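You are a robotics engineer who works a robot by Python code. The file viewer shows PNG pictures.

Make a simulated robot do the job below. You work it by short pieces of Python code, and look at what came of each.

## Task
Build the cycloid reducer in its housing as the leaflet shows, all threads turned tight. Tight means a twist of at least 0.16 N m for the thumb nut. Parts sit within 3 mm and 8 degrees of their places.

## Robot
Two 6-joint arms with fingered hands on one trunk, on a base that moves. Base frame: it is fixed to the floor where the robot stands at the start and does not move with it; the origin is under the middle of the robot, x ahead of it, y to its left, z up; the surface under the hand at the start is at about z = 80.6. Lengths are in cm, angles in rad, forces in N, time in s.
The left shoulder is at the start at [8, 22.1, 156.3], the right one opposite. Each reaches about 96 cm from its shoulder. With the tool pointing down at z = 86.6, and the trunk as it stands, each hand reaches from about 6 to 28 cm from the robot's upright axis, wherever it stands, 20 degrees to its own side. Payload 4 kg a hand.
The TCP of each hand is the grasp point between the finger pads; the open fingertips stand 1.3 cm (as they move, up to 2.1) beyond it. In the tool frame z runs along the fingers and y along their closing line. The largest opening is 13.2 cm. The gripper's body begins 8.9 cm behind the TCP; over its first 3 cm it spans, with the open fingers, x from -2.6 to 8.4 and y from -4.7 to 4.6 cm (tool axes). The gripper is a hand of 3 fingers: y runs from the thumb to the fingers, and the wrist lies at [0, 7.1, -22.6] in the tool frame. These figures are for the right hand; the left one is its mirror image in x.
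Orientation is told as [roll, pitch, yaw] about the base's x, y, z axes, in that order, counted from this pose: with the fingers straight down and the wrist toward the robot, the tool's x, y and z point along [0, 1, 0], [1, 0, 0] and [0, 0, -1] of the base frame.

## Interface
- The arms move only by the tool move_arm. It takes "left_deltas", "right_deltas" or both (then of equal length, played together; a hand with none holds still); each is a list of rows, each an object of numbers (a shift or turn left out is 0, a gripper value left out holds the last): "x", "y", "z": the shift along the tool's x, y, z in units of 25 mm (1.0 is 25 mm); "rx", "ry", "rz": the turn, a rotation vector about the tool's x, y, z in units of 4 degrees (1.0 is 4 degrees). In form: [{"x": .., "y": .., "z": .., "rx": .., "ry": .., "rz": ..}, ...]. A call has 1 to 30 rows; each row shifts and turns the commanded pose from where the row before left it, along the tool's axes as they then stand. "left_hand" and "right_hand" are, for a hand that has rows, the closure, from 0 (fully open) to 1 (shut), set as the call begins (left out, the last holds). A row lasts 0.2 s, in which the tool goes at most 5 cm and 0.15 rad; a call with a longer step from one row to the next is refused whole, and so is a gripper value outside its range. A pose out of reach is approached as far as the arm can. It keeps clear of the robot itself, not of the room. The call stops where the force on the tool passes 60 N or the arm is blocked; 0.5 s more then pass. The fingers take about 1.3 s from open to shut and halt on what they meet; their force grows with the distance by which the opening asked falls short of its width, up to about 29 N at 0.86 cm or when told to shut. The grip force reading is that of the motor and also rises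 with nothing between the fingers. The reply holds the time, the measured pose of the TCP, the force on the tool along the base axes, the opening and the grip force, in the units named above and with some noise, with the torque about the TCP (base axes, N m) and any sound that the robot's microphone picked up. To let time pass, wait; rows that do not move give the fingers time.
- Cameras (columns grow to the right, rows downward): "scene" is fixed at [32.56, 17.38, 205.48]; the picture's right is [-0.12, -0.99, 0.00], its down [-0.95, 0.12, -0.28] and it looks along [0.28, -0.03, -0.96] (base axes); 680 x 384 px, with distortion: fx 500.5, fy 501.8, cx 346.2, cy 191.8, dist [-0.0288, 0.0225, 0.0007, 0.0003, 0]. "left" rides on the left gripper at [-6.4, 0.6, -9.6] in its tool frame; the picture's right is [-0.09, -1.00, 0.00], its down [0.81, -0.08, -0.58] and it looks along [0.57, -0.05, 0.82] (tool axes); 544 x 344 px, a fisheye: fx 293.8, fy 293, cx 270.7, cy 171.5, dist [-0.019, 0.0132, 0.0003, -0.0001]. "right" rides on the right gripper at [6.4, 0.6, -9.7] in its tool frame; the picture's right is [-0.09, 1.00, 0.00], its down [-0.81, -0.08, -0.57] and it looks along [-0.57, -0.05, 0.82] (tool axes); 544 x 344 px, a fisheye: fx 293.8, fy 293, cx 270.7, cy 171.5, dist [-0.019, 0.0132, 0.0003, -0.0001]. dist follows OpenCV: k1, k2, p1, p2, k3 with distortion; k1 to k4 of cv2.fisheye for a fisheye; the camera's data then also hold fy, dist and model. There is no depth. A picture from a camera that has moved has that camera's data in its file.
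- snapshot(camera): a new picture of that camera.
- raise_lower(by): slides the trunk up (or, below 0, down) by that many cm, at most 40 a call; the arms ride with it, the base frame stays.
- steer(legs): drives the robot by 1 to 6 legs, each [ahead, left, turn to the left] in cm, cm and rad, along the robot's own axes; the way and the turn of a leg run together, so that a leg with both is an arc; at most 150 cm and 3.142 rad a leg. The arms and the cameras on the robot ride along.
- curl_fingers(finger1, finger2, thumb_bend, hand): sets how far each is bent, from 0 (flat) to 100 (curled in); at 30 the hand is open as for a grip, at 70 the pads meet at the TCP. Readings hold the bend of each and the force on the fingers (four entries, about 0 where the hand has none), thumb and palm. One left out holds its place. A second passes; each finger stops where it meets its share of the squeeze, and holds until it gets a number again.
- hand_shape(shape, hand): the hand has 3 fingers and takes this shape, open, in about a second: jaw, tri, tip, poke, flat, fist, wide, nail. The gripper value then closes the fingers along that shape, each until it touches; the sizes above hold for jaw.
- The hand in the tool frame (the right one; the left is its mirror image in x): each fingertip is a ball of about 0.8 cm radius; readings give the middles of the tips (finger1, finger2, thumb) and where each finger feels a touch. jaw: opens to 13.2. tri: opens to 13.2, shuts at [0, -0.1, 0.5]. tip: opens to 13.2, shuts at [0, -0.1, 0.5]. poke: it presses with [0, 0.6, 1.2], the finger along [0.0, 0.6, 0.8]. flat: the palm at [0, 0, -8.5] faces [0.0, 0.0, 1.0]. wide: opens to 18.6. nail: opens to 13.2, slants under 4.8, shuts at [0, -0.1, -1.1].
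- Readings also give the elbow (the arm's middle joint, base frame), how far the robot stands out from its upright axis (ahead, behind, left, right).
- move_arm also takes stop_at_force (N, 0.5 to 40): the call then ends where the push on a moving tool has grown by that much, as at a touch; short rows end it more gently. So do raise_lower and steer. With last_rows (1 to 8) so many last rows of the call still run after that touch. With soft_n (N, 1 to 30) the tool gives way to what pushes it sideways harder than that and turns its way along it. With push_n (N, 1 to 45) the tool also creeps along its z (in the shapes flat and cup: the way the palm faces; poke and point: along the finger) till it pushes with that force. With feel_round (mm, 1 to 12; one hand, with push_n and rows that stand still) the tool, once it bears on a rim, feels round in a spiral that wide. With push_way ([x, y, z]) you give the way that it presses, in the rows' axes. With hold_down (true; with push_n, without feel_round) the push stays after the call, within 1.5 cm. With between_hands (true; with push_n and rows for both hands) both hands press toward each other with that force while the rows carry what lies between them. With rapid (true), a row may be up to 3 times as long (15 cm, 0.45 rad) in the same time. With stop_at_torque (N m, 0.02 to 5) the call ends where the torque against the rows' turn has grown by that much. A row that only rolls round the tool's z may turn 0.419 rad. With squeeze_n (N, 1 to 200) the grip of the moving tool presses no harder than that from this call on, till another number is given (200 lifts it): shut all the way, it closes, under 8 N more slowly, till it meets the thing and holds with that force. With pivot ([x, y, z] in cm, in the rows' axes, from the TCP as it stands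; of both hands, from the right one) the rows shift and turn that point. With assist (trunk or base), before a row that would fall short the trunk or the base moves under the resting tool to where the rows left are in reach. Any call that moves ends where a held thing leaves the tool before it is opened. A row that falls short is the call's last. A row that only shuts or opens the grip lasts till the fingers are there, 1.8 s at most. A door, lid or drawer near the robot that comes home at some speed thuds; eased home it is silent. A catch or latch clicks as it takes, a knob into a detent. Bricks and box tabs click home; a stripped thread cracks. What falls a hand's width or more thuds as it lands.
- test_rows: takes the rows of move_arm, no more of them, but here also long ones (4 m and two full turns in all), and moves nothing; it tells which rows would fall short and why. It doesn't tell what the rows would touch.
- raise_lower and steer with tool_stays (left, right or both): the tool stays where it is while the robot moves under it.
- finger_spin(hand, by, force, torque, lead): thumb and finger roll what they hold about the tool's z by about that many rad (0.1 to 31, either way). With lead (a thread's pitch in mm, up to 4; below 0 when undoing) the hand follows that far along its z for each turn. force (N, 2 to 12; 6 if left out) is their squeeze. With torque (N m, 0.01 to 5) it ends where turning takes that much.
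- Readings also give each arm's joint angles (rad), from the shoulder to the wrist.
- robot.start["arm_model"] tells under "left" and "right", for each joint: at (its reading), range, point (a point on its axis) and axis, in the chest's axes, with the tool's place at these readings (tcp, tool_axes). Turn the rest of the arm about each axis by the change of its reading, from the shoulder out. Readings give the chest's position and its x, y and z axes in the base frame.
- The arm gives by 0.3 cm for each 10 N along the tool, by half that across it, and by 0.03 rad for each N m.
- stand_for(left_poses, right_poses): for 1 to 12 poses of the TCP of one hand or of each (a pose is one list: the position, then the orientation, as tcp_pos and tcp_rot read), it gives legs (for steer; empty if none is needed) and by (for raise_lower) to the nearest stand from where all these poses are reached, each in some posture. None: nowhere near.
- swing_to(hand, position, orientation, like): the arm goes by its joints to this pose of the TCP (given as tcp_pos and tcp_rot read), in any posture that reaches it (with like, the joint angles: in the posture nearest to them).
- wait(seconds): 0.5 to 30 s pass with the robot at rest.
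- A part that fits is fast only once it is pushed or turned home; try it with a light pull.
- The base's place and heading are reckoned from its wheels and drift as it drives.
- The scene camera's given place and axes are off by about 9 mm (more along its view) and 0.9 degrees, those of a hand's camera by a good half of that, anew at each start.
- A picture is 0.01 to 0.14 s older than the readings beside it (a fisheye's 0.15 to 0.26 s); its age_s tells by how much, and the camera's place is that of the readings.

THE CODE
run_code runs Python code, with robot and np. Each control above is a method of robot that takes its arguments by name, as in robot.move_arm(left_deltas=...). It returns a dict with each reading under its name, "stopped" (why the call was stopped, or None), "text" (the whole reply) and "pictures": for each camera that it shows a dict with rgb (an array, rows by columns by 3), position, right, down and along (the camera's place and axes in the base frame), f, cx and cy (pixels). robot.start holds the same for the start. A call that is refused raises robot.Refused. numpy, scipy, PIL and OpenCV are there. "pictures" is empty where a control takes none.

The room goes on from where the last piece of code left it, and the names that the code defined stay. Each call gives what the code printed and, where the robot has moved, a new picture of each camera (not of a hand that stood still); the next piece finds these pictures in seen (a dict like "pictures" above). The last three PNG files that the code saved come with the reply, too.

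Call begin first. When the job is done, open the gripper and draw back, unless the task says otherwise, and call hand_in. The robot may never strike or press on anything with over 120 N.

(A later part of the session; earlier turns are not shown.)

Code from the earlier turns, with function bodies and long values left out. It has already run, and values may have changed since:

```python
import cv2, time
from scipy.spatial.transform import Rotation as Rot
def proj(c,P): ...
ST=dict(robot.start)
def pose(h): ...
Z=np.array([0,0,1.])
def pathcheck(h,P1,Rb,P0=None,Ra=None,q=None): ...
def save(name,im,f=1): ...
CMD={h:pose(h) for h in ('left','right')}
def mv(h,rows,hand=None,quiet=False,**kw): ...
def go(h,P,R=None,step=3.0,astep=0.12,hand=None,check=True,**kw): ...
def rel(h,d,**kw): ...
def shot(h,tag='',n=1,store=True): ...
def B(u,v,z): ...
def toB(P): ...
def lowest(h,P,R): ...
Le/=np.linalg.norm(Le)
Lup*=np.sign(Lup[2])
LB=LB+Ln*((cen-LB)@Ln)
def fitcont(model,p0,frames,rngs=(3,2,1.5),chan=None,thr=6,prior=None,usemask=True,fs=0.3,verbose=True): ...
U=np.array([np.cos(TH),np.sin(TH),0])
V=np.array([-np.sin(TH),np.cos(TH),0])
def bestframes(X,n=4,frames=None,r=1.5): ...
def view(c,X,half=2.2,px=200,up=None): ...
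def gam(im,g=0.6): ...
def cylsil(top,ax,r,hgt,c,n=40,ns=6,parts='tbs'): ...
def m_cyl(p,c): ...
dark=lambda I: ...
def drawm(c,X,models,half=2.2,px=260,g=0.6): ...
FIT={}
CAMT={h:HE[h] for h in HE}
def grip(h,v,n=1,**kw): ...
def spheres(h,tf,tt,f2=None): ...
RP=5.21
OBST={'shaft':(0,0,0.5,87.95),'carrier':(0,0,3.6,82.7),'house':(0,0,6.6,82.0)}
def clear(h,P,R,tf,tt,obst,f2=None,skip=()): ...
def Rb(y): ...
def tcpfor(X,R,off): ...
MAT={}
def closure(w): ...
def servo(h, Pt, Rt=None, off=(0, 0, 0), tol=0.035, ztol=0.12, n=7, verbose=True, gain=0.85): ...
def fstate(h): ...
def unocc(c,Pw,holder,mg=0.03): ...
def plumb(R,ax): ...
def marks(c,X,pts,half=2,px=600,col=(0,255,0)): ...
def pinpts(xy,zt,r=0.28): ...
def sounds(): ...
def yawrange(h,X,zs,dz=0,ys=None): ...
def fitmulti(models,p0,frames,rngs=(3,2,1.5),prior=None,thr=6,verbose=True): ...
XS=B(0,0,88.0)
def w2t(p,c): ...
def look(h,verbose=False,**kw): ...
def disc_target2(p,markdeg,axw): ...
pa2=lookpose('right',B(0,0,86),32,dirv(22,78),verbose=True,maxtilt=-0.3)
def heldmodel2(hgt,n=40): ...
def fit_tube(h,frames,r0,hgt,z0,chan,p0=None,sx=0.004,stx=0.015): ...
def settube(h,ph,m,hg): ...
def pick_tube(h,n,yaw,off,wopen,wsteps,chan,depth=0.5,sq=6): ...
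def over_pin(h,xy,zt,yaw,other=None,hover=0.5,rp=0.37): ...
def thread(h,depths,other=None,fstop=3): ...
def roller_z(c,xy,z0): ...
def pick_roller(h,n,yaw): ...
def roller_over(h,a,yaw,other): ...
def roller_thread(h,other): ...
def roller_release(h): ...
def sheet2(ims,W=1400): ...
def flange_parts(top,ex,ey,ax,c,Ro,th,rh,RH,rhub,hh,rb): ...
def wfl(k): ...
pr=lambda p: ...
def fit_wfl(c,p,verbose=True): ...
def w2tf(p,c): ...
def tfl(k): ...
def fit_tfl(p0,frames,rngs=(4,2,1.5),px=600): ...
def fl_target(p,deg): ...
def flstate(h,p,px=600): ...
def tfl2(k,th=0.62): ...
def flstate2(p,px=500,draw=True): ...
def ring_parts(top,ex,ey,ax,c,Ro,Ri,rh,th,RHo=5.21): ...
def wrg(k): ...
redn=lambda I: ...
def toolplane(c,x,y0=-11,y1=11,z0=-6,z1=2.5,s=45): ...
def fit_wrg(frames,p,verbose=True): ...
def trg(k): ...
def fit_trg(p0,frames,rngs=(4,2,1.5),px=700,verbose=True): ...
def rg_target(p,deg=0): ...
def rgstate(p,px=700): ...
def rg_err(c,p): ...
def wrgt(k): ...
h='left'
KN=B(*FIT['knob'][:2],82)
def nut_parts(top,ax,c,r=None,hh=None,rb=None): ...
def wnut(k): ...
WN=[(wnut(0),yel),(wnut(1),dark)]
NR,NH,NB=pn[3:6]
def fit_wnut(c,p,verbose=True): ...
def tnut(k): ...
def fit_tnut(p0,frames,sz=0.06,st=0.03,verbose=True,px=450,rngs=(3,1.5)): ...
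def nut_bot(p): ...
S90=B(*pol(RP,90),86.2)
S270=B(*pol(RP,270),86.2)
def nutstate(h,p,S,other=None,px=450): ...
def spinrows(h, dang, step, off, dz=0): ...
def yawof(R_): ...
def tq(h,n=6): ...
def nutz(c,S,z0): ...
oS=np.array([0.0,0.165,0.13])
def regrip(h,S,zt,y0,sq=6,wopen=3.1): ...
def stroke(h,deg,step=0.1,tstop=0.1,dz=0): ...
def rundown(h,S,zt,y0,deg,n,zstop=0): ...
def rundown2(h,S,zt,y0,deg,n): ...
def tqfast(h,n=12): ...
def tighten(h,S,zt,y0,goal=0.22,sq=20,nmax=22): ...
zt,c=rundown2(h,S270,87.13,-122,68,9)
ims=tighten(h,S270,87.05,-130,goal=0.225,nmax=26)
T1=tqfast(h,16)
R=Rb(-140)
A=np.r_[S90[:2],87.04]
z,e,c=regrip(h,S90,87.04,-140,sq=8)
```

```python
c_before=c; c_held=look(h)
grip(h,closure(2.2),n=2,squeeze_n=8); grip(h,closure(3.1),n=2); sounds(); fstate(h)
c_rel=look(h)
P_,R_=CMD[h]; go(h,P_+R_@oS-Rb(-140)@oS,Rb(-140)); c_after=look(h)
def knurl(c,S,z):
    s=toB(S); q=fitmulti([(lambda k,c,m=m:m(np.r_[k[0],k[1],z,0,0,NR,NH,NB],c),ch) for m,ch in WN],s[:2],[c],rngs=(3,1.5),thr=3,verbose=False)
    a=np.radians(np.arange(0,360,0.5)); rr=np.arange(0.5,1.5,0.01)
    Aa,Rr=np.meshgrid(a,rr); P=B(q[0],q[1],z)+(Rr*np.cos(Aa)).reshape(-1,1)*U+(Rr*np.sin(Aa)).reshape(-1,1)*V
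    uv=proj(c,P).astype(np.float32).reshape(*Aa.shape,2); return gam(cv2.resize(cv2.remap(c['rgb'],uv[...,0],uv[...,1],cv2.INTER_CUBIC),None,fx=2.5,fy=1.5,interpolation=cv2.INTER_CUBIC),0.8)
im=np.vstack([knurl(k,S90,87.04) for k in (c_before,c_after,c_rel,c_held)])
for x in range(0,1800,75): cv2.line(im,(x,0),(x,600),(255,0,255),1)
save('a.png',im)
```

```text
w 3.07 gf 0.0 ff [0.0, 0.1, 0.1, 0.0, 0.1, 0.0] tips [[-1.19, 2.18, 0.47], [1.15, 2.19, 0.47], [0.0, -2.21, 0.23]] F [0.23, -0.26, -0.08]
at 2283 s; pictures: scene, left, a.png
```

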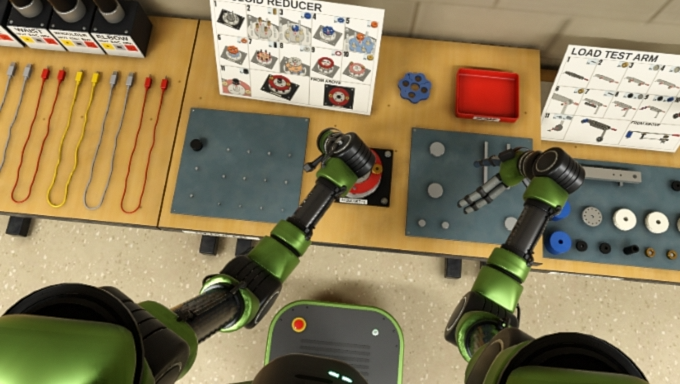

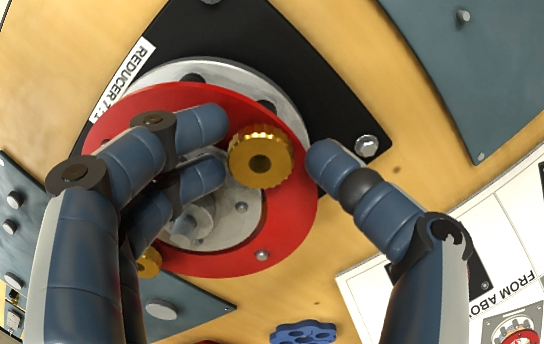

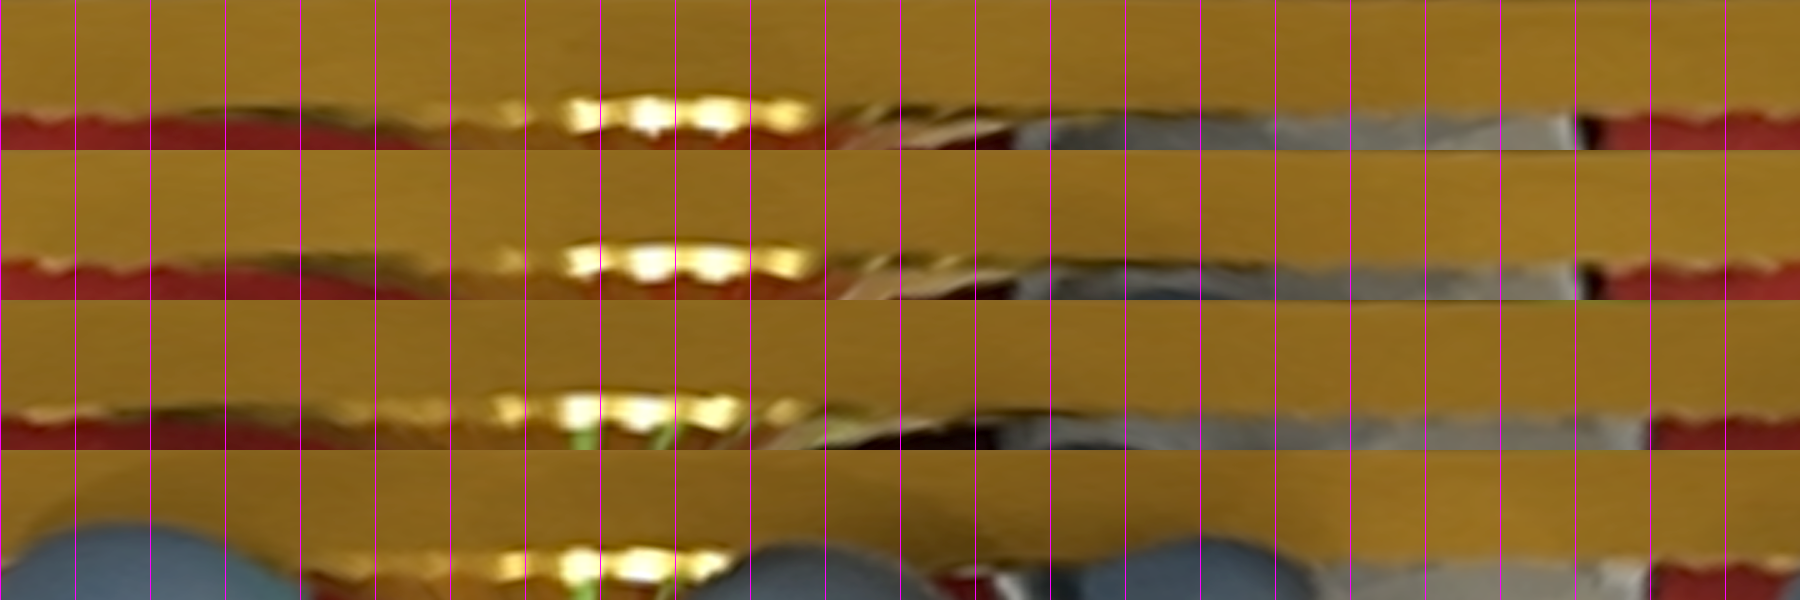

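```python
rel(h,[0,0,4.5],step=0.7)
frK=[]
print(yawrange(h,KN,[0,4],ys=range(-200,0,5)))
go(h,KN+Z*9,Rb(-130),hand=0); go(h,KN+Z*3.5,Rb(-130),step=2); frK.append(look(h))
go(h,KN+Z*3.5,Rb(-70),step=2); frK.append(look(h))
print([c['nloc'] for c in frK])
save('a.png',sheet2([gam(view(c,KN,2.3,700)[0],0.45) for c in frK],1800))
```

```text
(-150, -65)
[(6, 0), (0, 0)]
at 2294 s; pictures: scene, left, a.png
```

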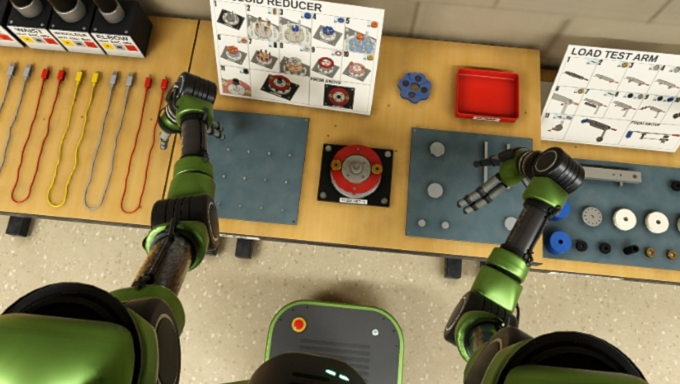

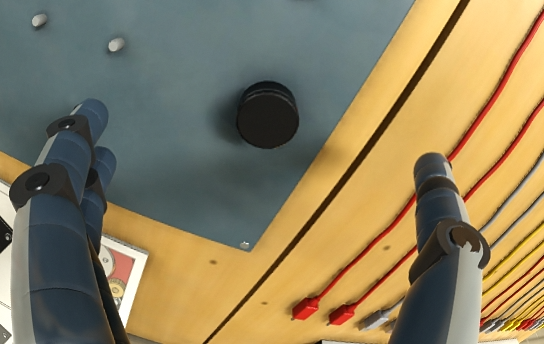

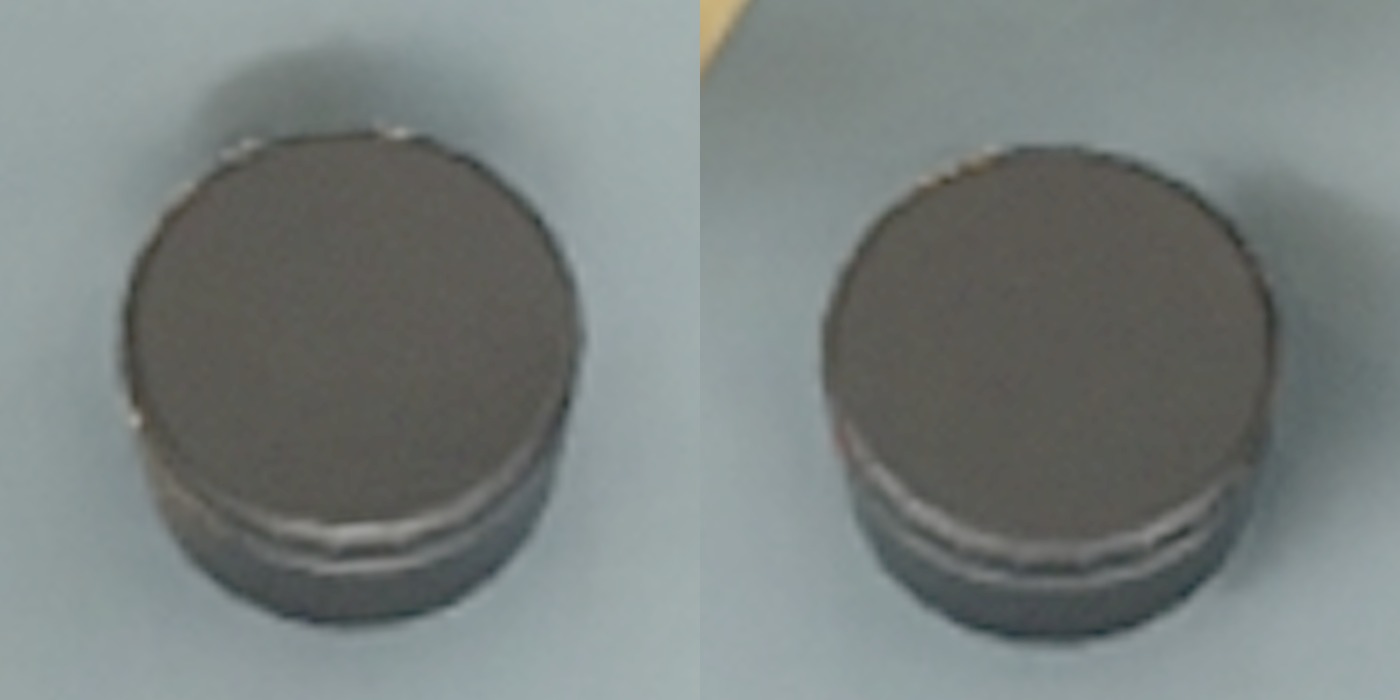

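```python
pk=fitcont(m_cyl,FIT['knob'],frK[:1]+bestframes(KN,n=8),chan=dark,usemask=False); print(FIT['knob'])
KR,KH=pk[3],pk[4]
def fit_wknob(c,p):
    m=lambda k,c:(lambda r:r[:3]+(r[3]&unocc(c,r[0],c,0.1),))(cylsil(B(k[0],k[1],p[2]),Z,KR,KH,c))
    q=fitcont(m,p[:2],[c],rngs=(4,2,1.5),chan=dark,usemask=False); return np.r_[q,p[2]],drawm(c,B(*q,p[2]-0.6),[m(q,c)],3,450)
R=Rb(-125); oK=np.array([0,0.15,-0.2]); X=B(*pk[:3])
print(clear(h,tcpfor(X,R,oK),R,2.8,2.8,MAT,skip=('knob','mat')))
go(h,tcpfor(X+Z*3,R,oK),R,step=2,hand=closure(3.9))
c,e=servo(h,X+Z*2.0,R,oK,tol=0.1,ztol=0.2,n=3)
p,im=fit_wknob(c,pk); X=B(*p)
rel(h,X-c['TP']-c['TR']@oK,step=0.25,stop_at_force=2)
c,e=servo(h,X,R,oK,tol=0.05,ztol=0.07,n=5); p,im=fit_wknob(c,p); fstate(h)
a_=c['TR'].T@Z; pk0=np.r_[c['TR'].T@(B(*p)-c['TP']),-a_[0]/a_[2],-a_[1]/a_[2]]; print('before',pk0)
def tknob(p,c):
    hc=c.get('holder',c); top=hc['TP']+hc['TR']@p[:3]; ax=hc['TR']@np.array([p[3],p[4],-1.0]); ax/=np.linalg.norm(ax)
    r=cylsil(top,ax,KR,KH,c,n=48); return r[:3]+(r[3]&unocc(c,r[0],hc,0.12),)
def fit_tknob(p0,frames,sz=0.05,st=0.03,px=450):
    p=fitmulti([(tknob,dark)],p0,frames,rngs=(3,1.5),prior=lambda p:0.3*np.r_[(p[2]-p0[2])/sz,(p[3:5]-p0[3:5])/st])
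    return p,[drawm(c,c.get('holder',c)['TP']+c.get('holder',c)['TR']@(p[:3]+[0,0,0.7]),[tknob(p,c)],3,px) for c in frames]
ims=[im]
if np.hypot(pk0[0],pk0[1]-0.15)<0.15:
    for w in (3.05,2.5,1.8): grip(h,closure(w),n=2,squeeze_n=12)
    cg=look(h); fstate(h); pg,im1=fit_tknob(pk0,[cg])
    rel(h,[0,0,2.4],step=0.6); c1=look(h); fstate(h); pt,im2=fit_tknob(pg,[c1]); ims+=im1+im2
save('a.png',sheet2(ims,1800))
```

```text
fit [ 3.832 43.166 82.351  1.483  1.642] n 399 med 0.19
[ 3.84  43.169 82.375  1.476  1.67 ]
(2.6, 'pegA')
  servo 0 err uvz [-0.116 -0.141 -0.976] w [-0.     0.006  0.   ] n (5, 0)
  servo 1 err uvz [-0.021  0.134  0.02 ] w [-0.001  0.003  0.001] n (3, 0)
  servo 2 err uvz [ 0.046 -0.071  0.042] w [-0.001  0.004 -0.   ] n (3, 0)
fit [ 3.793 43.214] n 52 med 0.18
  servo 0 err uvz [-0.007  0.091  0.001] w [-0.001  0.004  0.001] n (0, 0)
  servo 1 err uvz [-0.017  0.04  -0.055] w [-0.001  0.004  0.001] n (0, 0)
fit [ 3.788 43.124] n 52 med 0.21
  w 3.84 gf 0.0 ff [0.1, 0.0, 0.0, 0.0, 0.0, 0.1] tips [[-1.17, 2.66, 0.6], [1.21, 2.7, 0.48], [0.02, -2.79, 0.39]] F [-0.32, -0.07, 0.14]
before [ 0.01   0.203 -0.145  0.002 -0.003]
  w 2.5 gf 11.3 ff [5.4, 4.9, 0.0, 0.0, 10.3, 0.0] tips [[-1.28, 1.87, 0.47], [1.22, 1.86, 0.52], [0.02, -2.02, 0.23]] F [-0.01, 0.38, -0.27]
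fit [-0.088  0.144 -0.183 -0.02   0.035] sd [0.037 0.01  0.018 0.027 0.009] n 51 med 0.18
  w 2.5 gf 12.3 ff [5.5, 4.8, 0.1, 0.0, 10.3, 0.0] tips [[-1.28, 1.87, 0.47], [1.22, 1.86, 0.52], [0.02, -2.02, 0.23]] F [0.22, 0.46, -0.21]
fit [-0.077  0.149 -0.157 -0.021  0.034] sd [0.024 0.007 0.015 0.018 0.007] n 52 med 0.2
at 2308 s; pictures: scene, left, a.png
```

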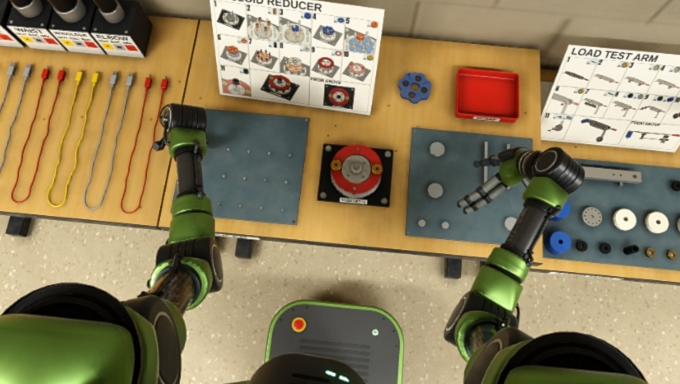

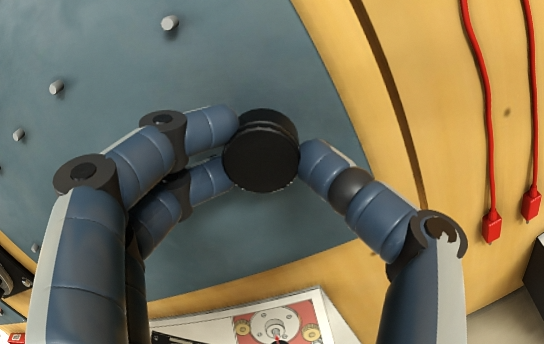

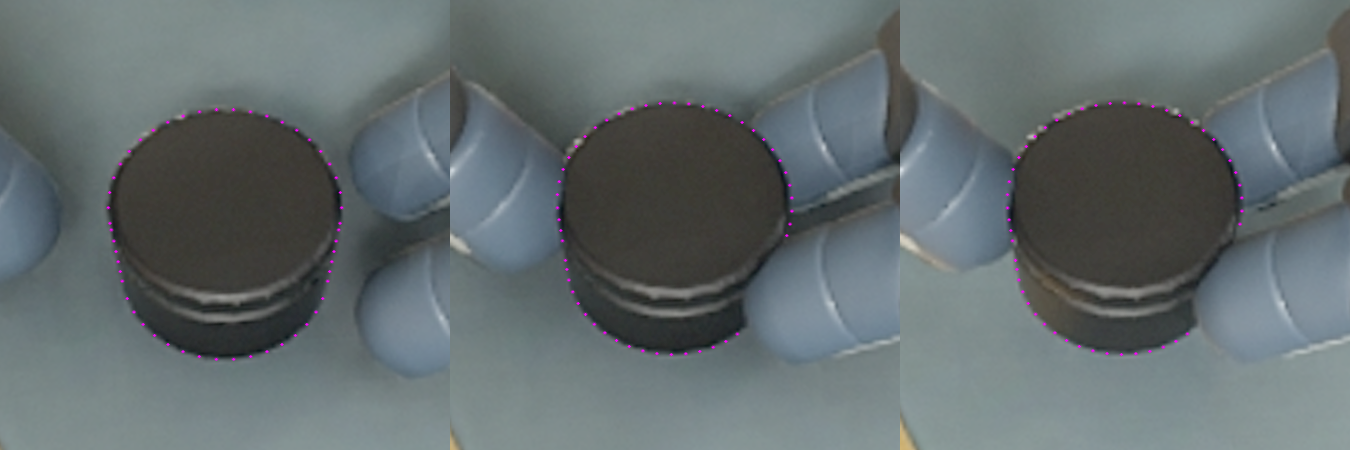

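```python
MAT.pop('knob',None)
go(h,np.r_[CMD[h][0][:2],92],step=1.5)
go(h,B(-4,20,100),Rb(-150),step=2.5)
def handpts(hh,P,R_,t):
    S,r=spheres(hh,t,t); sx=1 if hh=='right' else -1
    S=np.vstack([S[::3],[[0,0,-10],[0,2,-14],[0,5,-19],[0,7.1,-22.6],[6.4*sx,0.6,-10.5]]]); r=np.r_[r[::3],5,5,5.5,6.5,3]
    return P+S@R_.T,r
rng=np.random.default_rng(0); cand=[]
import time; t0=time.time()
rights=[]
for dz in (0,5,10,15):
  for dv in (0,-5,-10):
    for du in (0,-8):
      for tl in (0,15,30):
        Rr=Rot.from_rotvec(U*np.radians(tl)).as_matrix()@pa2[1]; Pr=pa2[0]+Z*dz+V*dv+U*du
        ok,mm,q=pathcheck('right',Pr,Rr)
        if ok and mm>0.02 and lowest('right',Pr,Rr)>87: rights.append((Pr,Rr))
print(len(rights))
P0_,R0_=pose(h)
while time.time()-t0<25:
    Pr,Rr=rights[rng.integers(len(rights))]
    cam=Pr+Rr@CAMT['right'][0]; Rc=Rr@CAMT['right'][1]
    d=Rc@np.array([rng.uniform(-0.25,0.25),rng.uniform(-0.4,0.4),1]); d/=np.linalg.norm(d); D=rng.uniform(17,22); K=cam+d*D
    zz=-d+rng.normal(0,0.3,3)-Z*0.2; zz/=np.linalg.norm(zz); ang=np.degrees(np.arccos(-zz@d))
    if ang>40: continue
    w=np.cross(R0_[:,2],zz); Rl=Rot.from_rotvec(w/np.linalg.norm(w)*np.arccos(R0_[:,2]@zz)).as_matrix()@R0_@Rot.from_rotvec([0,0,rng.uniform(-1.6,1.6)]).as_matrix()
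    Pl=K-Rl@np.array([0,0.15,1.5])
    A_,ra=handpts('left',Pl,Rl,1.9); B_,rb=handpts('right',Pr,Rr,7.4)
    gap=(np.linalg.norm(A_[:,None]-B_[None],axis=2)-ra[:,None]-rb[None]).min()
    if gap<3 or (A_[:,2]-ra).min()<91: continue
    ok,mm,q=pathcheck(h,Pl,Rl)
    if ok and mm>0.05: cand.append((ang+D*2,ang,D,gap,mm,Pl,Rl,Pr,Rr))
cand.sort(key=lambda x:x[0]); print(len(cand))
for k in cand[:6]: print(np.round(k[1:5],2),toB(k[5]),k[6][:,2].round(2),toB(k[7]))
```

```text
59
607
[ 1.77 17.12  5.99  0.07] [ -9.399 -16.968 105.015] [-0.46 -0.89 -0.03] [-11.991 -22.591 102.849]
[ 1.6  17.51  6.92  0.28] [ -6.642 -17.616 101.801] [-0.59 -0.8  -0.12] [-11.991 -22.591  97.849]
[ 3.46 17.27  6.47  0.34] [  0.09  -12.369 101.767] [-0.55 -0.82 -0.15] [ -3.991 -17.591  97.849]
[ 2.94 18.43  5.56  0.48] [  1.235 -21.494 103.614] [-0.52 -0.85  0.03] [ -3.991 -27.591 102.849]
[ 3.41 18.35  5.24  0.5 ] [  1.484 -21.714 108.281] [-0.56 -0.83  0.02] [ -3.991 -27.591 107.849]
[ 6.07 17.43  7.11  0.33] [  0.683 -13.738 108.287] [-0.49 -0.82 -0.28] [ -3.991 -17.591 102.849]
at 2313 s; pictures: scene, left
```

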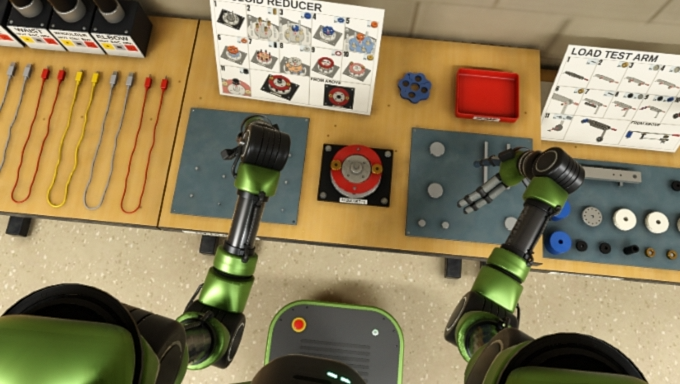

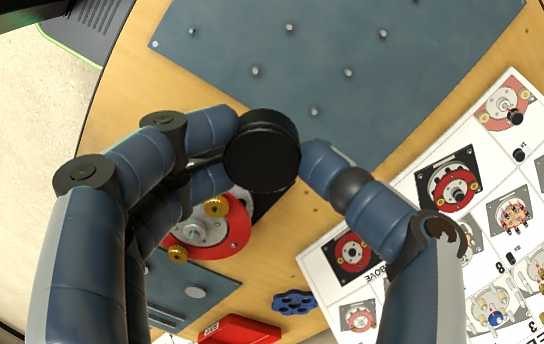

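```python
def wr(k): return toB(k[5]+k[6]@np.array([0,7.1,-22.6]))
c2=[k for k in cand if wr(k)[0]<5 and toB(k[5])[0]>-8 and k[4]>0.2 and k[3]>5]
for k in c2[:6]: print(np.round(k[1:5],2),toB(k[5]),wr(k),k[6][:,2].round(2),toB(k[7]))
k=c2[0]; Pl,Rl,Pr,Rr=k[5:9]
# gap along the left hand's way
P0_,R0_=CMD[h]; w=Rot.from_matrix(R0_.T@Rl).as_rotvec(); B_,rb=handpts('right',Pr,Rr,7.4); gaps=[]
for s in np.linspace(0,1,11):
    A_,ra=handpts('left',P0_+(Pl-P0_)*s,R0_@Rot.from_rotvec(w*s).as_matrix(),1.9)
    gaps.append(((np.linalg.norm(A_[:,None]-B_[None],axis=2)-ra[:,None]-rb[None]).min().round(1),(A_[:,2]-ra).min().round(1),(toB(A_)[:,0]+ra).max().round(1)))
print(gaps)
if min(g[0] for g in gaps)>3 and min(g[1] for g in gaps)>91 and max(g[2] for g in gaps)<14:
    go('right',Pr,Rr); PK0=(P0_.copy(),R0_.copy())
    go(h,Pl,Rl,step=2,astep=0.08); fstate(h)
    c=look(h); cr=look('right'); cr['holder']=c
    Kb=c['TP']+c['TR']@(pt[:3]+[0,0,KH])
    im=view(cr,Kb,2.5,700)[0]
    save('a.png',sheet2([gam(im,0.6),gam(im,0.35)],1800))
```

```text
[ 1.6  17.51  6.92  0.28] [ -6.642 -17.616 101.801] [ -3.465   5.095 107.741] [-0.59 -0.8  -0.12] [-11.991 -22.591  97.849]
[ 2.94 18.43  5.56  0.48] [  1.235 -21.494 103.614] [  4.745   1.399 108.589] [-0.52 -0.85  0.03] [ -3.991 -27.591 102.849]
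[ 3.41 18.35  5.24  0.5 ] [  1.484 -21.714 108.281] [  4.705   1.436 112.14 ] [-0.56 -0.83  0.02] [ -3.991 -27.591 107.849]
[ 6.07 17.43  7.11  0.33] [  0.683 -13.738 108.287] [  0.953   8.421 116.659] [-0.49 -0.82 -0.28] [ -3.991 -17.591 102.849]
[ 6.53 17.35  5.48  0.47] [ -1.854 -21.649 105.542] [  1.25    0.968 111.867] [-0.52 -0.86 -0.03] [ -3.991 -27.591 102.849]
[ 1.38 20.34  6.38  0.26] [ -4.519 -18.091 101.973] [ -1.724   5.421 102.695] [-0.26 -0.93  0.26] [ -3.991 -27.591 102.849]
[(np.float64(35.7), np.float64(98.5), np.float64(1.3)), (np.float64(33.9), np.float64(98.8), np.float64(1.3)), (np.float64(30.7), np.float64(99.0), np.float64(1.2)), (np.float64(27.5), np.float64(99.0), np.float64(1.2)), (np.float64(24.3), np.float64(99.1), np.float64(1.3)), (np.float64(21.2), np.float64(99.2), np.float64(1.5)), (np.float64(18.0), np.float64(99.3), np.float64(1.7)), (np.float64(15.0), np.float64(99.4), np.float64(1.9)), (np.float64(12.4), np.float64(97.8), np.float64(2.1)), (np.float64(9.7), np.float64(96.2), np.float64(2.3)), (np.float64(6.9), np.float64(94.7), np.float64(3.0))]
  w 2.5 gf 12.0 ff [6.3, 4.9, 0.1, 0.0, 9.9, 0.0] tips [[-1.18, 1.84, 0.41], [1.22, 1.86, 0.52], [0.02, -2.02, 0.23]] F [-0.5, -0.7, -0.9]
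at 2320 s; pictures: scene, right, left, a.png
```

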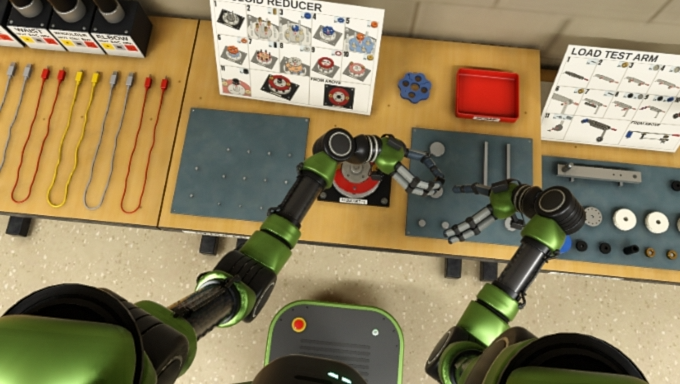

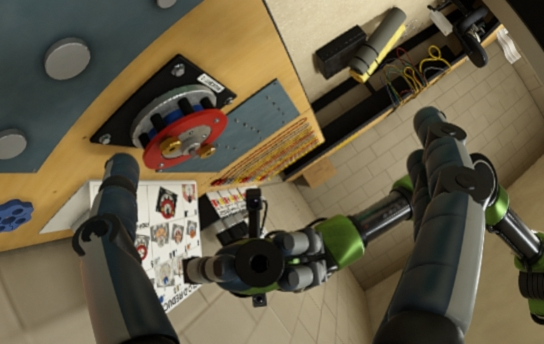

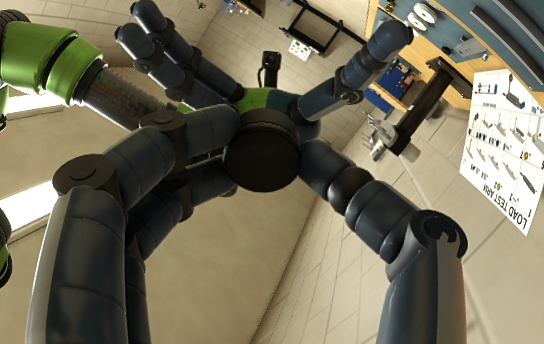

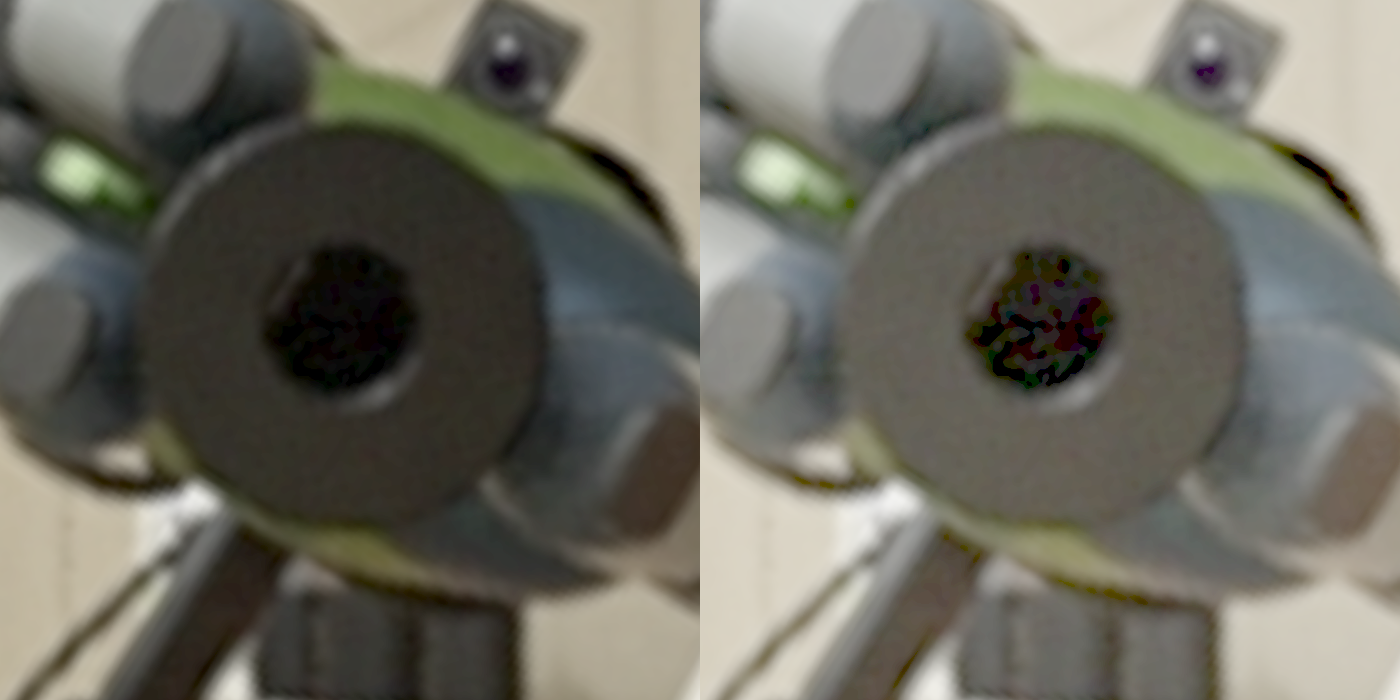

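```python
def bottomview(n=6,half=1.8,px=540):
    c=look('left'); acc=0
    a=(np.arange(px)+0.5-px/2)*2*half/px; Xx,Yy=np.meshgrid(a,a)
    for i in range(n):
        cr=look('right') if i==0 else dict(cr,rgb=shot('right',store=False)['rgb'])
        P=c['TP']+(np.c_[Xx.ravel(),Yy.ravel(),np.zeros(px*px)]+pt[:3]+[0,0,KH])@c['TR'].T
        uv=proj(cr,P).astype(np.float32).reshape(px,px,2)
        acc=acc+cv2.remap(cr['rgb'].astype(np.float32),uv[...,0],uv[...,1],cv2.INTER_CUBIC)
    g=(acc/n).mean(2); return g
def stretch(g,hi=45): return np.repeat((np.clip(g/hi,0,1)**0.7*255).astype(np.uint8)[...,None],3,2)
B_,rb=handpts('right',Pr,Rr,7.4); gs=[]
for adv,roll in ((3,0),(3,-0.7),(3,0.5)):
    R2=Rl@Rot.from_rotvec([0,0,roll]).as_matrix(); P2=Pl+Rl[:,2]*adv
    A_,ra=handpts('left',P2,R2,1.9); gap=(np.linalg.norm(A_[:,None]-B_[None],axis=2)-ra[:,None]-rb[None]).min(); ok=pathcheck(h,P2,R2)
    print(gap,(A_[:,2]-ra).min(),ok[:2])
    if gap>2.5 and ok[0] and (A_[:,2]-ra).min()>91:
        go(h,P2,R2,step=1,astep=0.08); gs.append(bottomview())
save('a.png',sheet2([stretch(g) for g in gs],1800))
```

```text
4.1181382244161995 94.3083977377657 (True, np.float64(0.29256874884293005))
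3.6962934839138413 96.39881106386044 (True, np.float64(0.4945366560105269))
4.53926925093003 93.36508597854821 (False, 0.75)
at 2331 s; pictures: scene, left, a.png
```

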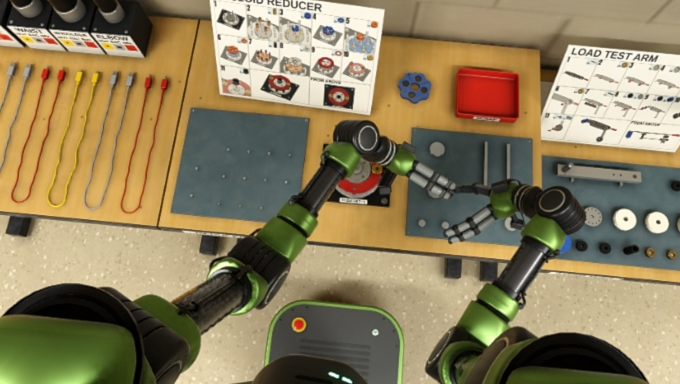

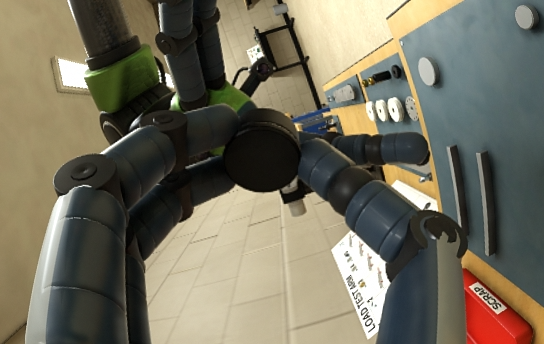

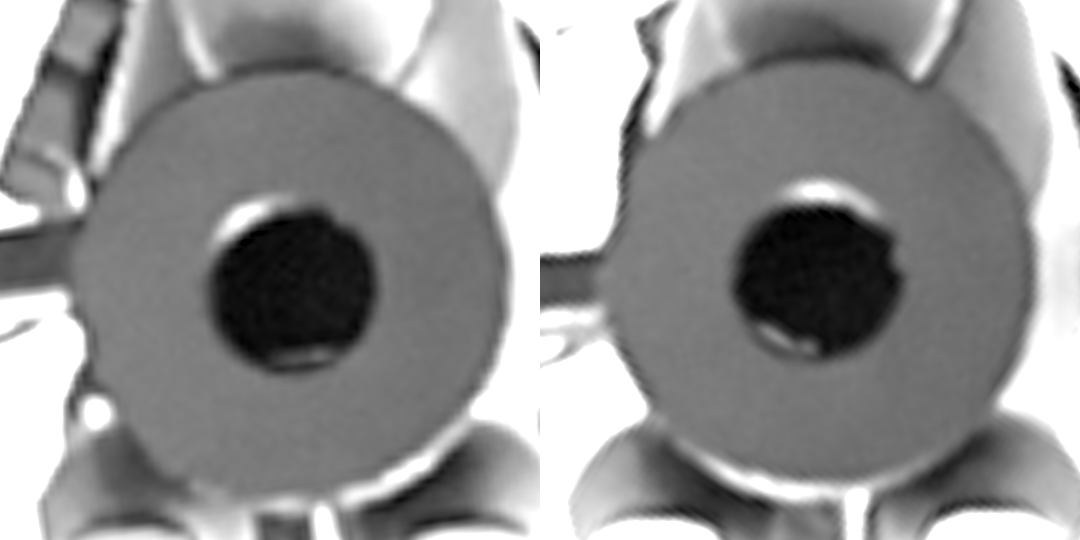

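```python
g2=bottomview(n=24); print(np.percentile(g2[230:320,240:320],[5,50,95]))
def st2(g):
    g=cv2.GaussianBlur(g,(0,0),4); lo_=np.percentile(g[230:320,240:320],2); return np.repeat((np.clip((g-lo_+0.5)/5,0,1)*255).astype(np.uint8)[...,None],3,2)
save('a.png',sheet2([st2(g) for g in gs+[g2]],1800))
go(h,Pl,Rl,step=1,astep=0.08); go(h,*PK0,step=2,astep=0.08); fstate(h)
go('right',*pa2)
c1=look(h); pt2,im=fit_tknob(pt,[c1])
```

```text
[0.578 1.016 1.601]
  w 2.43 gf 11.8 ff [6.9, 5.4, 0.0, 0.1, 10.3, 0.1] tips [[-1.15, 1.79, 0.38], [1.19, 1.72, 0.47], [0.02, -2.02, 0.23]] F [-0.2, -0.1, 0.2]
fit [-0.13   0.09  -0.135  0.006  0.031] sd [0.027 0.007 0.018 0.022 0.008] n 45 med 0.18
at 2353 s; pictures: scene, right, left, a.png
```

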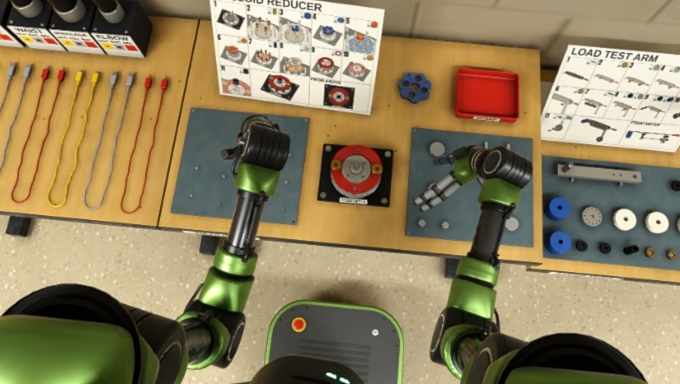

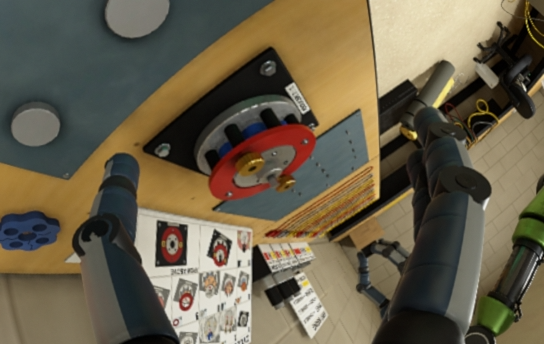

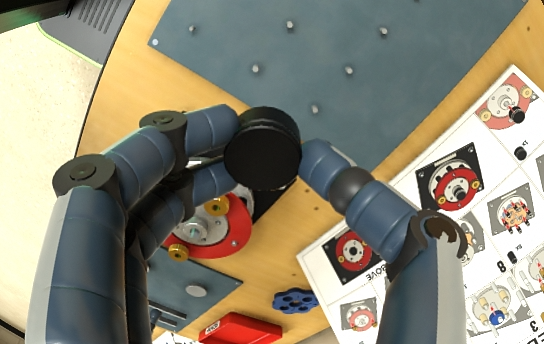

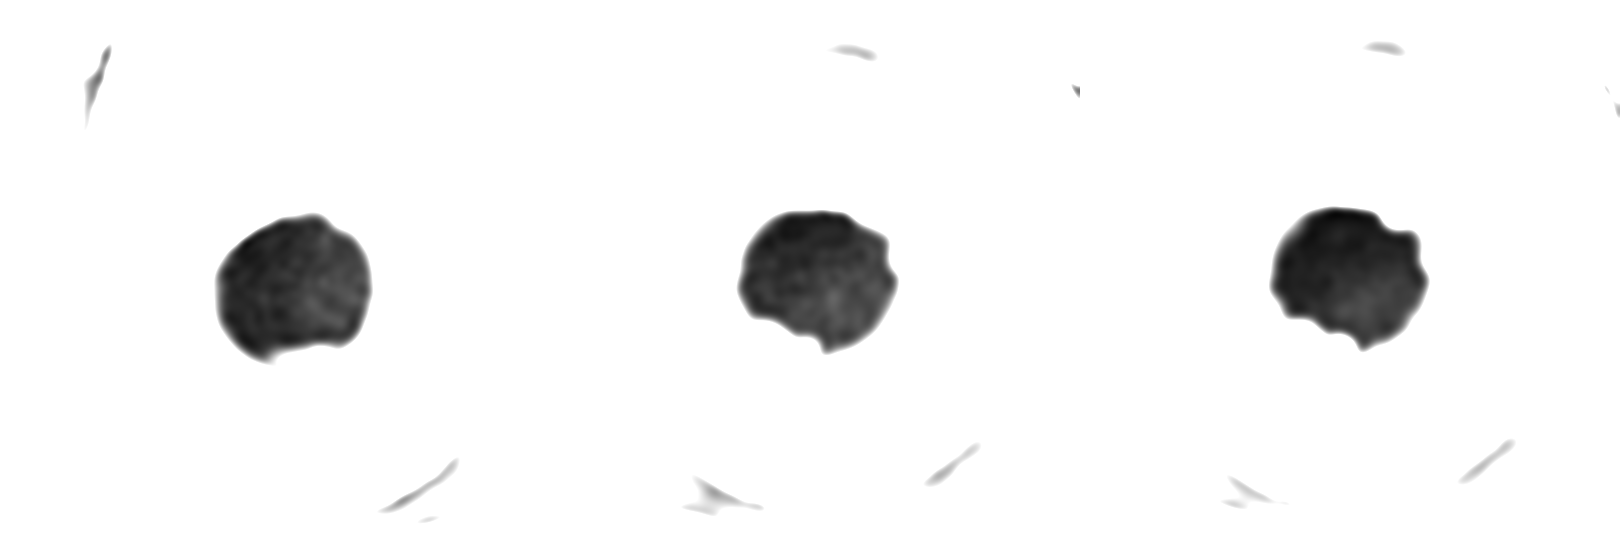

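```python
KL=1.70
def knob_bot(p):
    ax=np.array([p[3],p[4],-1.0]); ax/=np.linalg.norm(ax); return p[:3]-ax*KL
pt=pt2.copy(); pt[3]=0.0; bot=knob_bot(pt)
Rt=plumb(Rb(-170),np.array([0,pt[4]*0.8,-1]))
go(h,tcpfor(XS+Z*4,Rt,bot),Rt,step=2.5)
c,e=servo(h,XS+Z*1.5,Rt,bot,tol=0.1,ztol=0.2,n=3)
c,e=servo(h,XS+Z*0.5,Rt,bot,tol=0.04,ztol=0.12,n=5,gain=0.7)
def knobstate(p,px=500):
    c=look(h); cr=look('right'); cr['holder']=c
    p1,ims=fit_tknob(p,[c],px=px); b=c['TP']+c['TR']@knob_bot(p1); ax=c['TR']@np.array([p1[3],p1[4],-1.0])
    print('  bottom',toB(b),'tilt',np.array([ax@U,ax@V]),'TCPz',c['TP'][2].round(3),'F',ST[h+'_mean force'],'ff',ST[h+'_finger forces'],c['nloc'],cr['nloc'])
    Mm=tknob(p1,cr); ims.append(marks(cr,B(0,0,88),np.vstack([Mm[0][Mm[3]],pinpts((0,0),88,0.5)]),3,px))
    return c,p1,ims
c,p,ims=knobstate(pt)
save('a.png',sheet2(ims,1800))
```

```text
servo 0 err uvz [-0.119  0.066 -2.512] w [ 0.001  0.001 -0.001] n (14, 16)
  servo 1 err uvz [ 0.135 -0.158  0.036] w [ 0.001  0.002 -0.   ] n (10, 20)
  servo 2 err uvz [0.032 0.022 0.119] w [ 0.001  0.002 -0.001] n (10, 19)
  servo 0 err uvz [ 0.022  0.019 -0.889] w [ 0.001  0.002 -0.001] n (10, 19)
  servo 1 err uvz [ 0.041 -0.013  0.05 ] w [ 0.001  0.002 -0.001] n (8, 15)
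  servo 2 err uvz [-0.05   0.054  0.036] w [ 0.001  0.002 -0.001] n (8, 16)
  servo 3 err uvz [0.057 0.043 0.001] w [ 0.002  0.002 -0.   ] n (8, 15)
  servo 4 err uvz [0.056 0.036 0.005] w [ 0.002  0.002 -0.001] n (8, 15)
fit [-0.136  0.088 -0.139  0.001  0.032] sd [0.02  0.006 0.015 0.015 0.007] n 49 med 0.17
  bottom [-0.055 -0.028 88.501] tilt [-0.009 -0.001] TCPz 90.06 F [-0.32, 0.17, -0.32] ff [6.8, 5.3, 0.0, 0.1, 10.3, 0.0] (8, 15) (5, 45)
at 2363 s; pictures: scene, left, a.png
```

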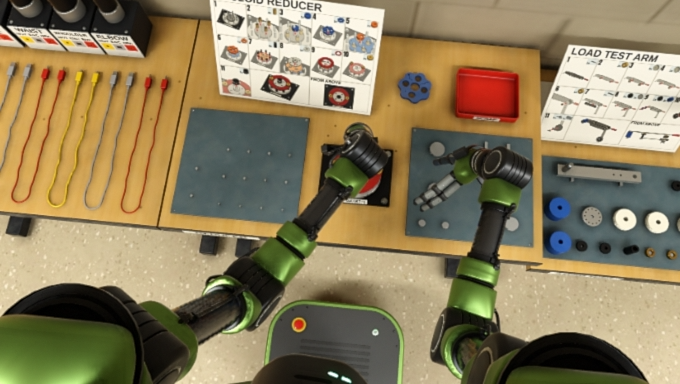

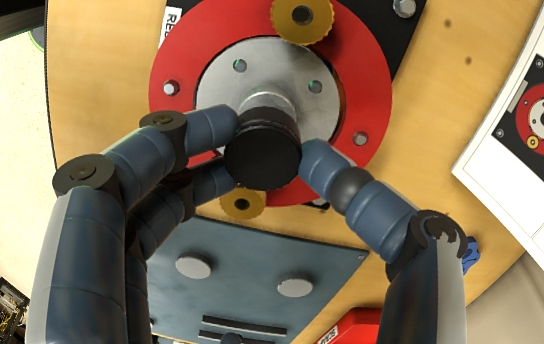

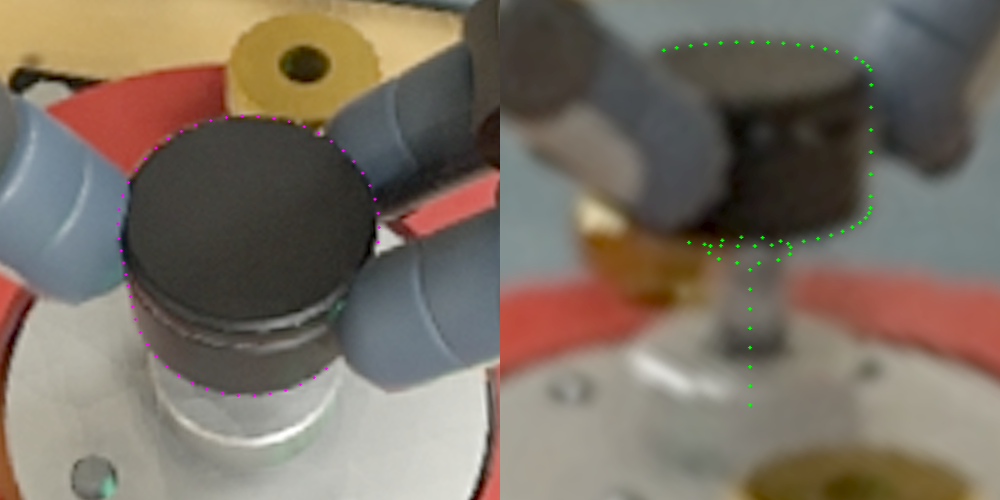

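```python
pt=p
r=rel(h,0.05*U+0.05*V-0.25*Z,step=0.1,stop_at_force=3); c,p,ims=knobstate(pt); allims=ims
for zb in (87.6,86.6):
    b=toB(c['TP']+c['TR']@knob_bot(p))
    r=rel(h,Z*(zb-b[2]),step=0.06,stop_at_force=3); sounds(); c,p,ims=knobstate(pt); allims=allims+ims
    if r['stopped']: break
save('a.png',sheet2(allims,2000),0.8)
```

```text
fit [-0.128  0.086 -0.143  0.01   0.033] sd [0.02  0.007 0.013 0.017 0.007] n 49 med 0.12
  bottom [ 0.067  0.067 88.256] tilt [-0.008 -0.01 ] TCPz 89.811 F [0.12, 0.35, -0.2] ff [6.7, 5.3, 0.1, 0.0, 10.3, 0.1] (8, 16) (5, 45)
fit [-0.129  0.146 -0.122 -0.005  0.039] sd [0.022 0.006 0.017 0.018 0.008] n 48 med 0.2
  bottom [ 0.019  0.029 87.506] tilt [-0.018  0.003] TCPz 89.081 F [-0.94, -0.29, -0.49] ff [5.9, 6.0, 0.0, 0.1, 9.4, 0.0] (6, 18) (5, 46)
fit [-0.127  0.113 -0.124 -0.011  0.027] sd [0.023 0.007 0.017 0.02  0.009] n 46 med 0.25
  bottom [-0.006 -0.048 86.73 ] tilt [-0.005  0.01 ] TCPz 88.303 F [-0.09, -0.06, 1.75] ff [6.3, 5.4, 0.1, 0.1, 9.9, 0.0] (6, 16) (5, 46)
at 2373 s; pictures: scene, left, a.png
```

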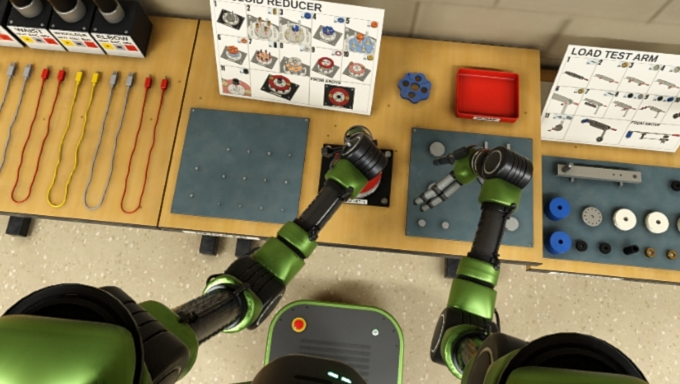

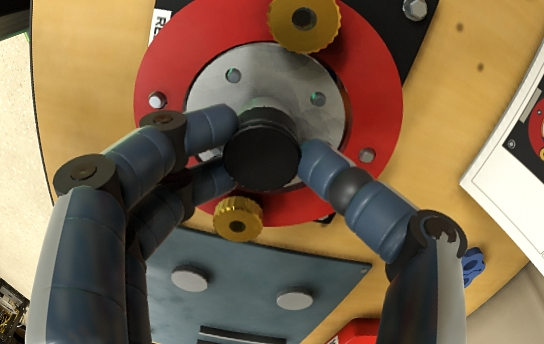

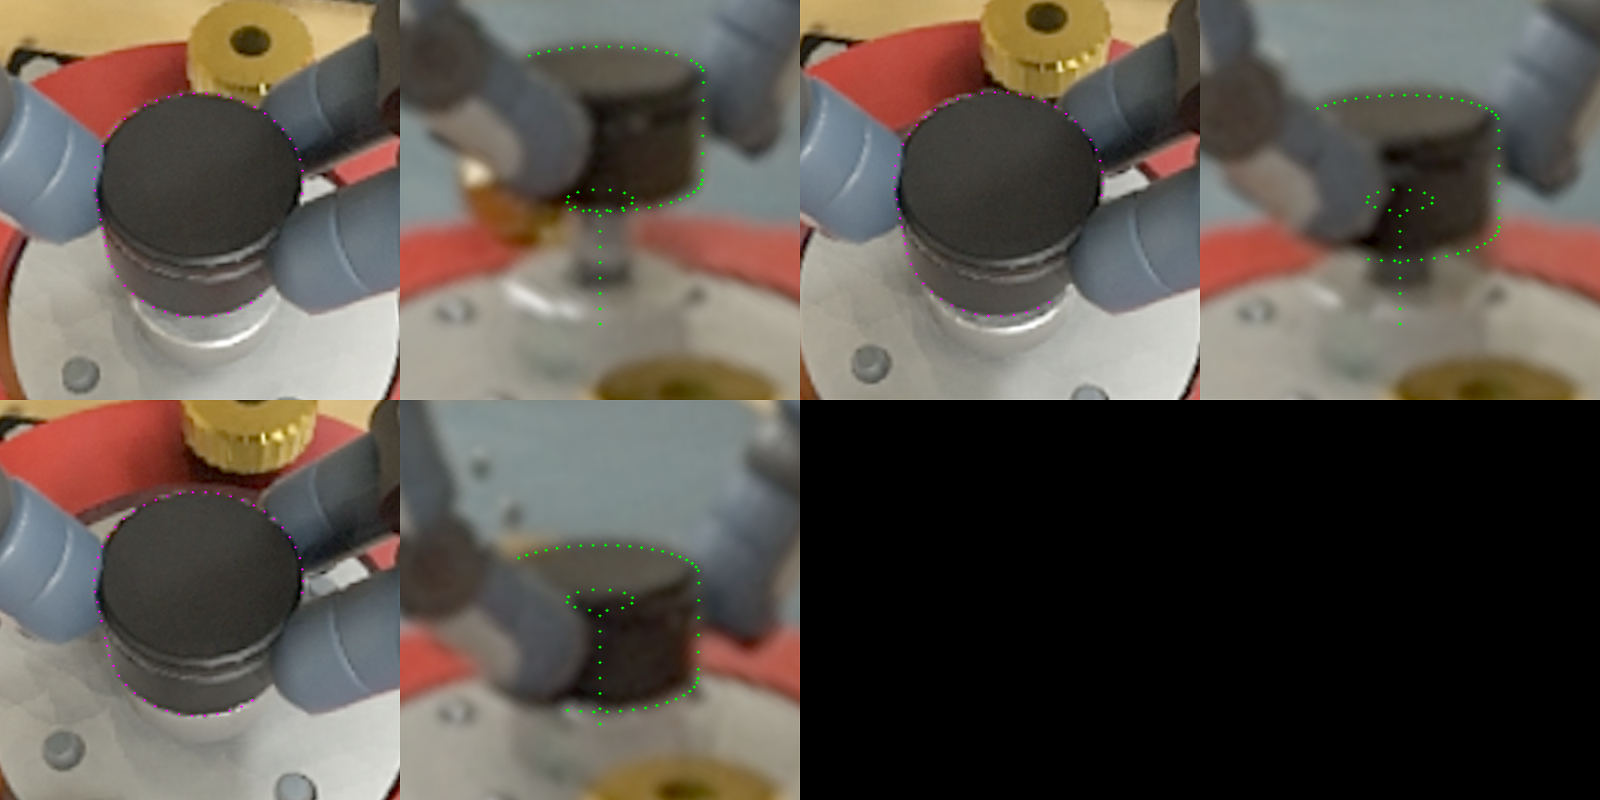

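```python
r=mv(h,[{}]*10,push_n=6); sounds(); c,p,ims=knobstate(pt)
print(toB(LB) if np.ndim(LB)==1 else LB, Le, Lup)
save('a.png',sheet2(ims,2000),0.8)
```

```text
fit [-0.065  0.121 -0.145  0.047  0.033] sd [0.03  0.008 0.016 0.027 0.01 ] n 48 med 0.22
  bottom [ 0.002 -0.009 86.71 ] tilt [-0.002 -0.046] TCPz 88.261 F [-0.62, 0.46, 4.87] ff [7.2, 6.0, 0.0, 0.0, 10.4, 0.1] (6, 16) (5, 46)
[19.771 40.369 80.795] [-0.262 -0.965 -0.005] [ 0.483 -0.135  0.865]
at 2377 s; pictures: scene, a.png
```

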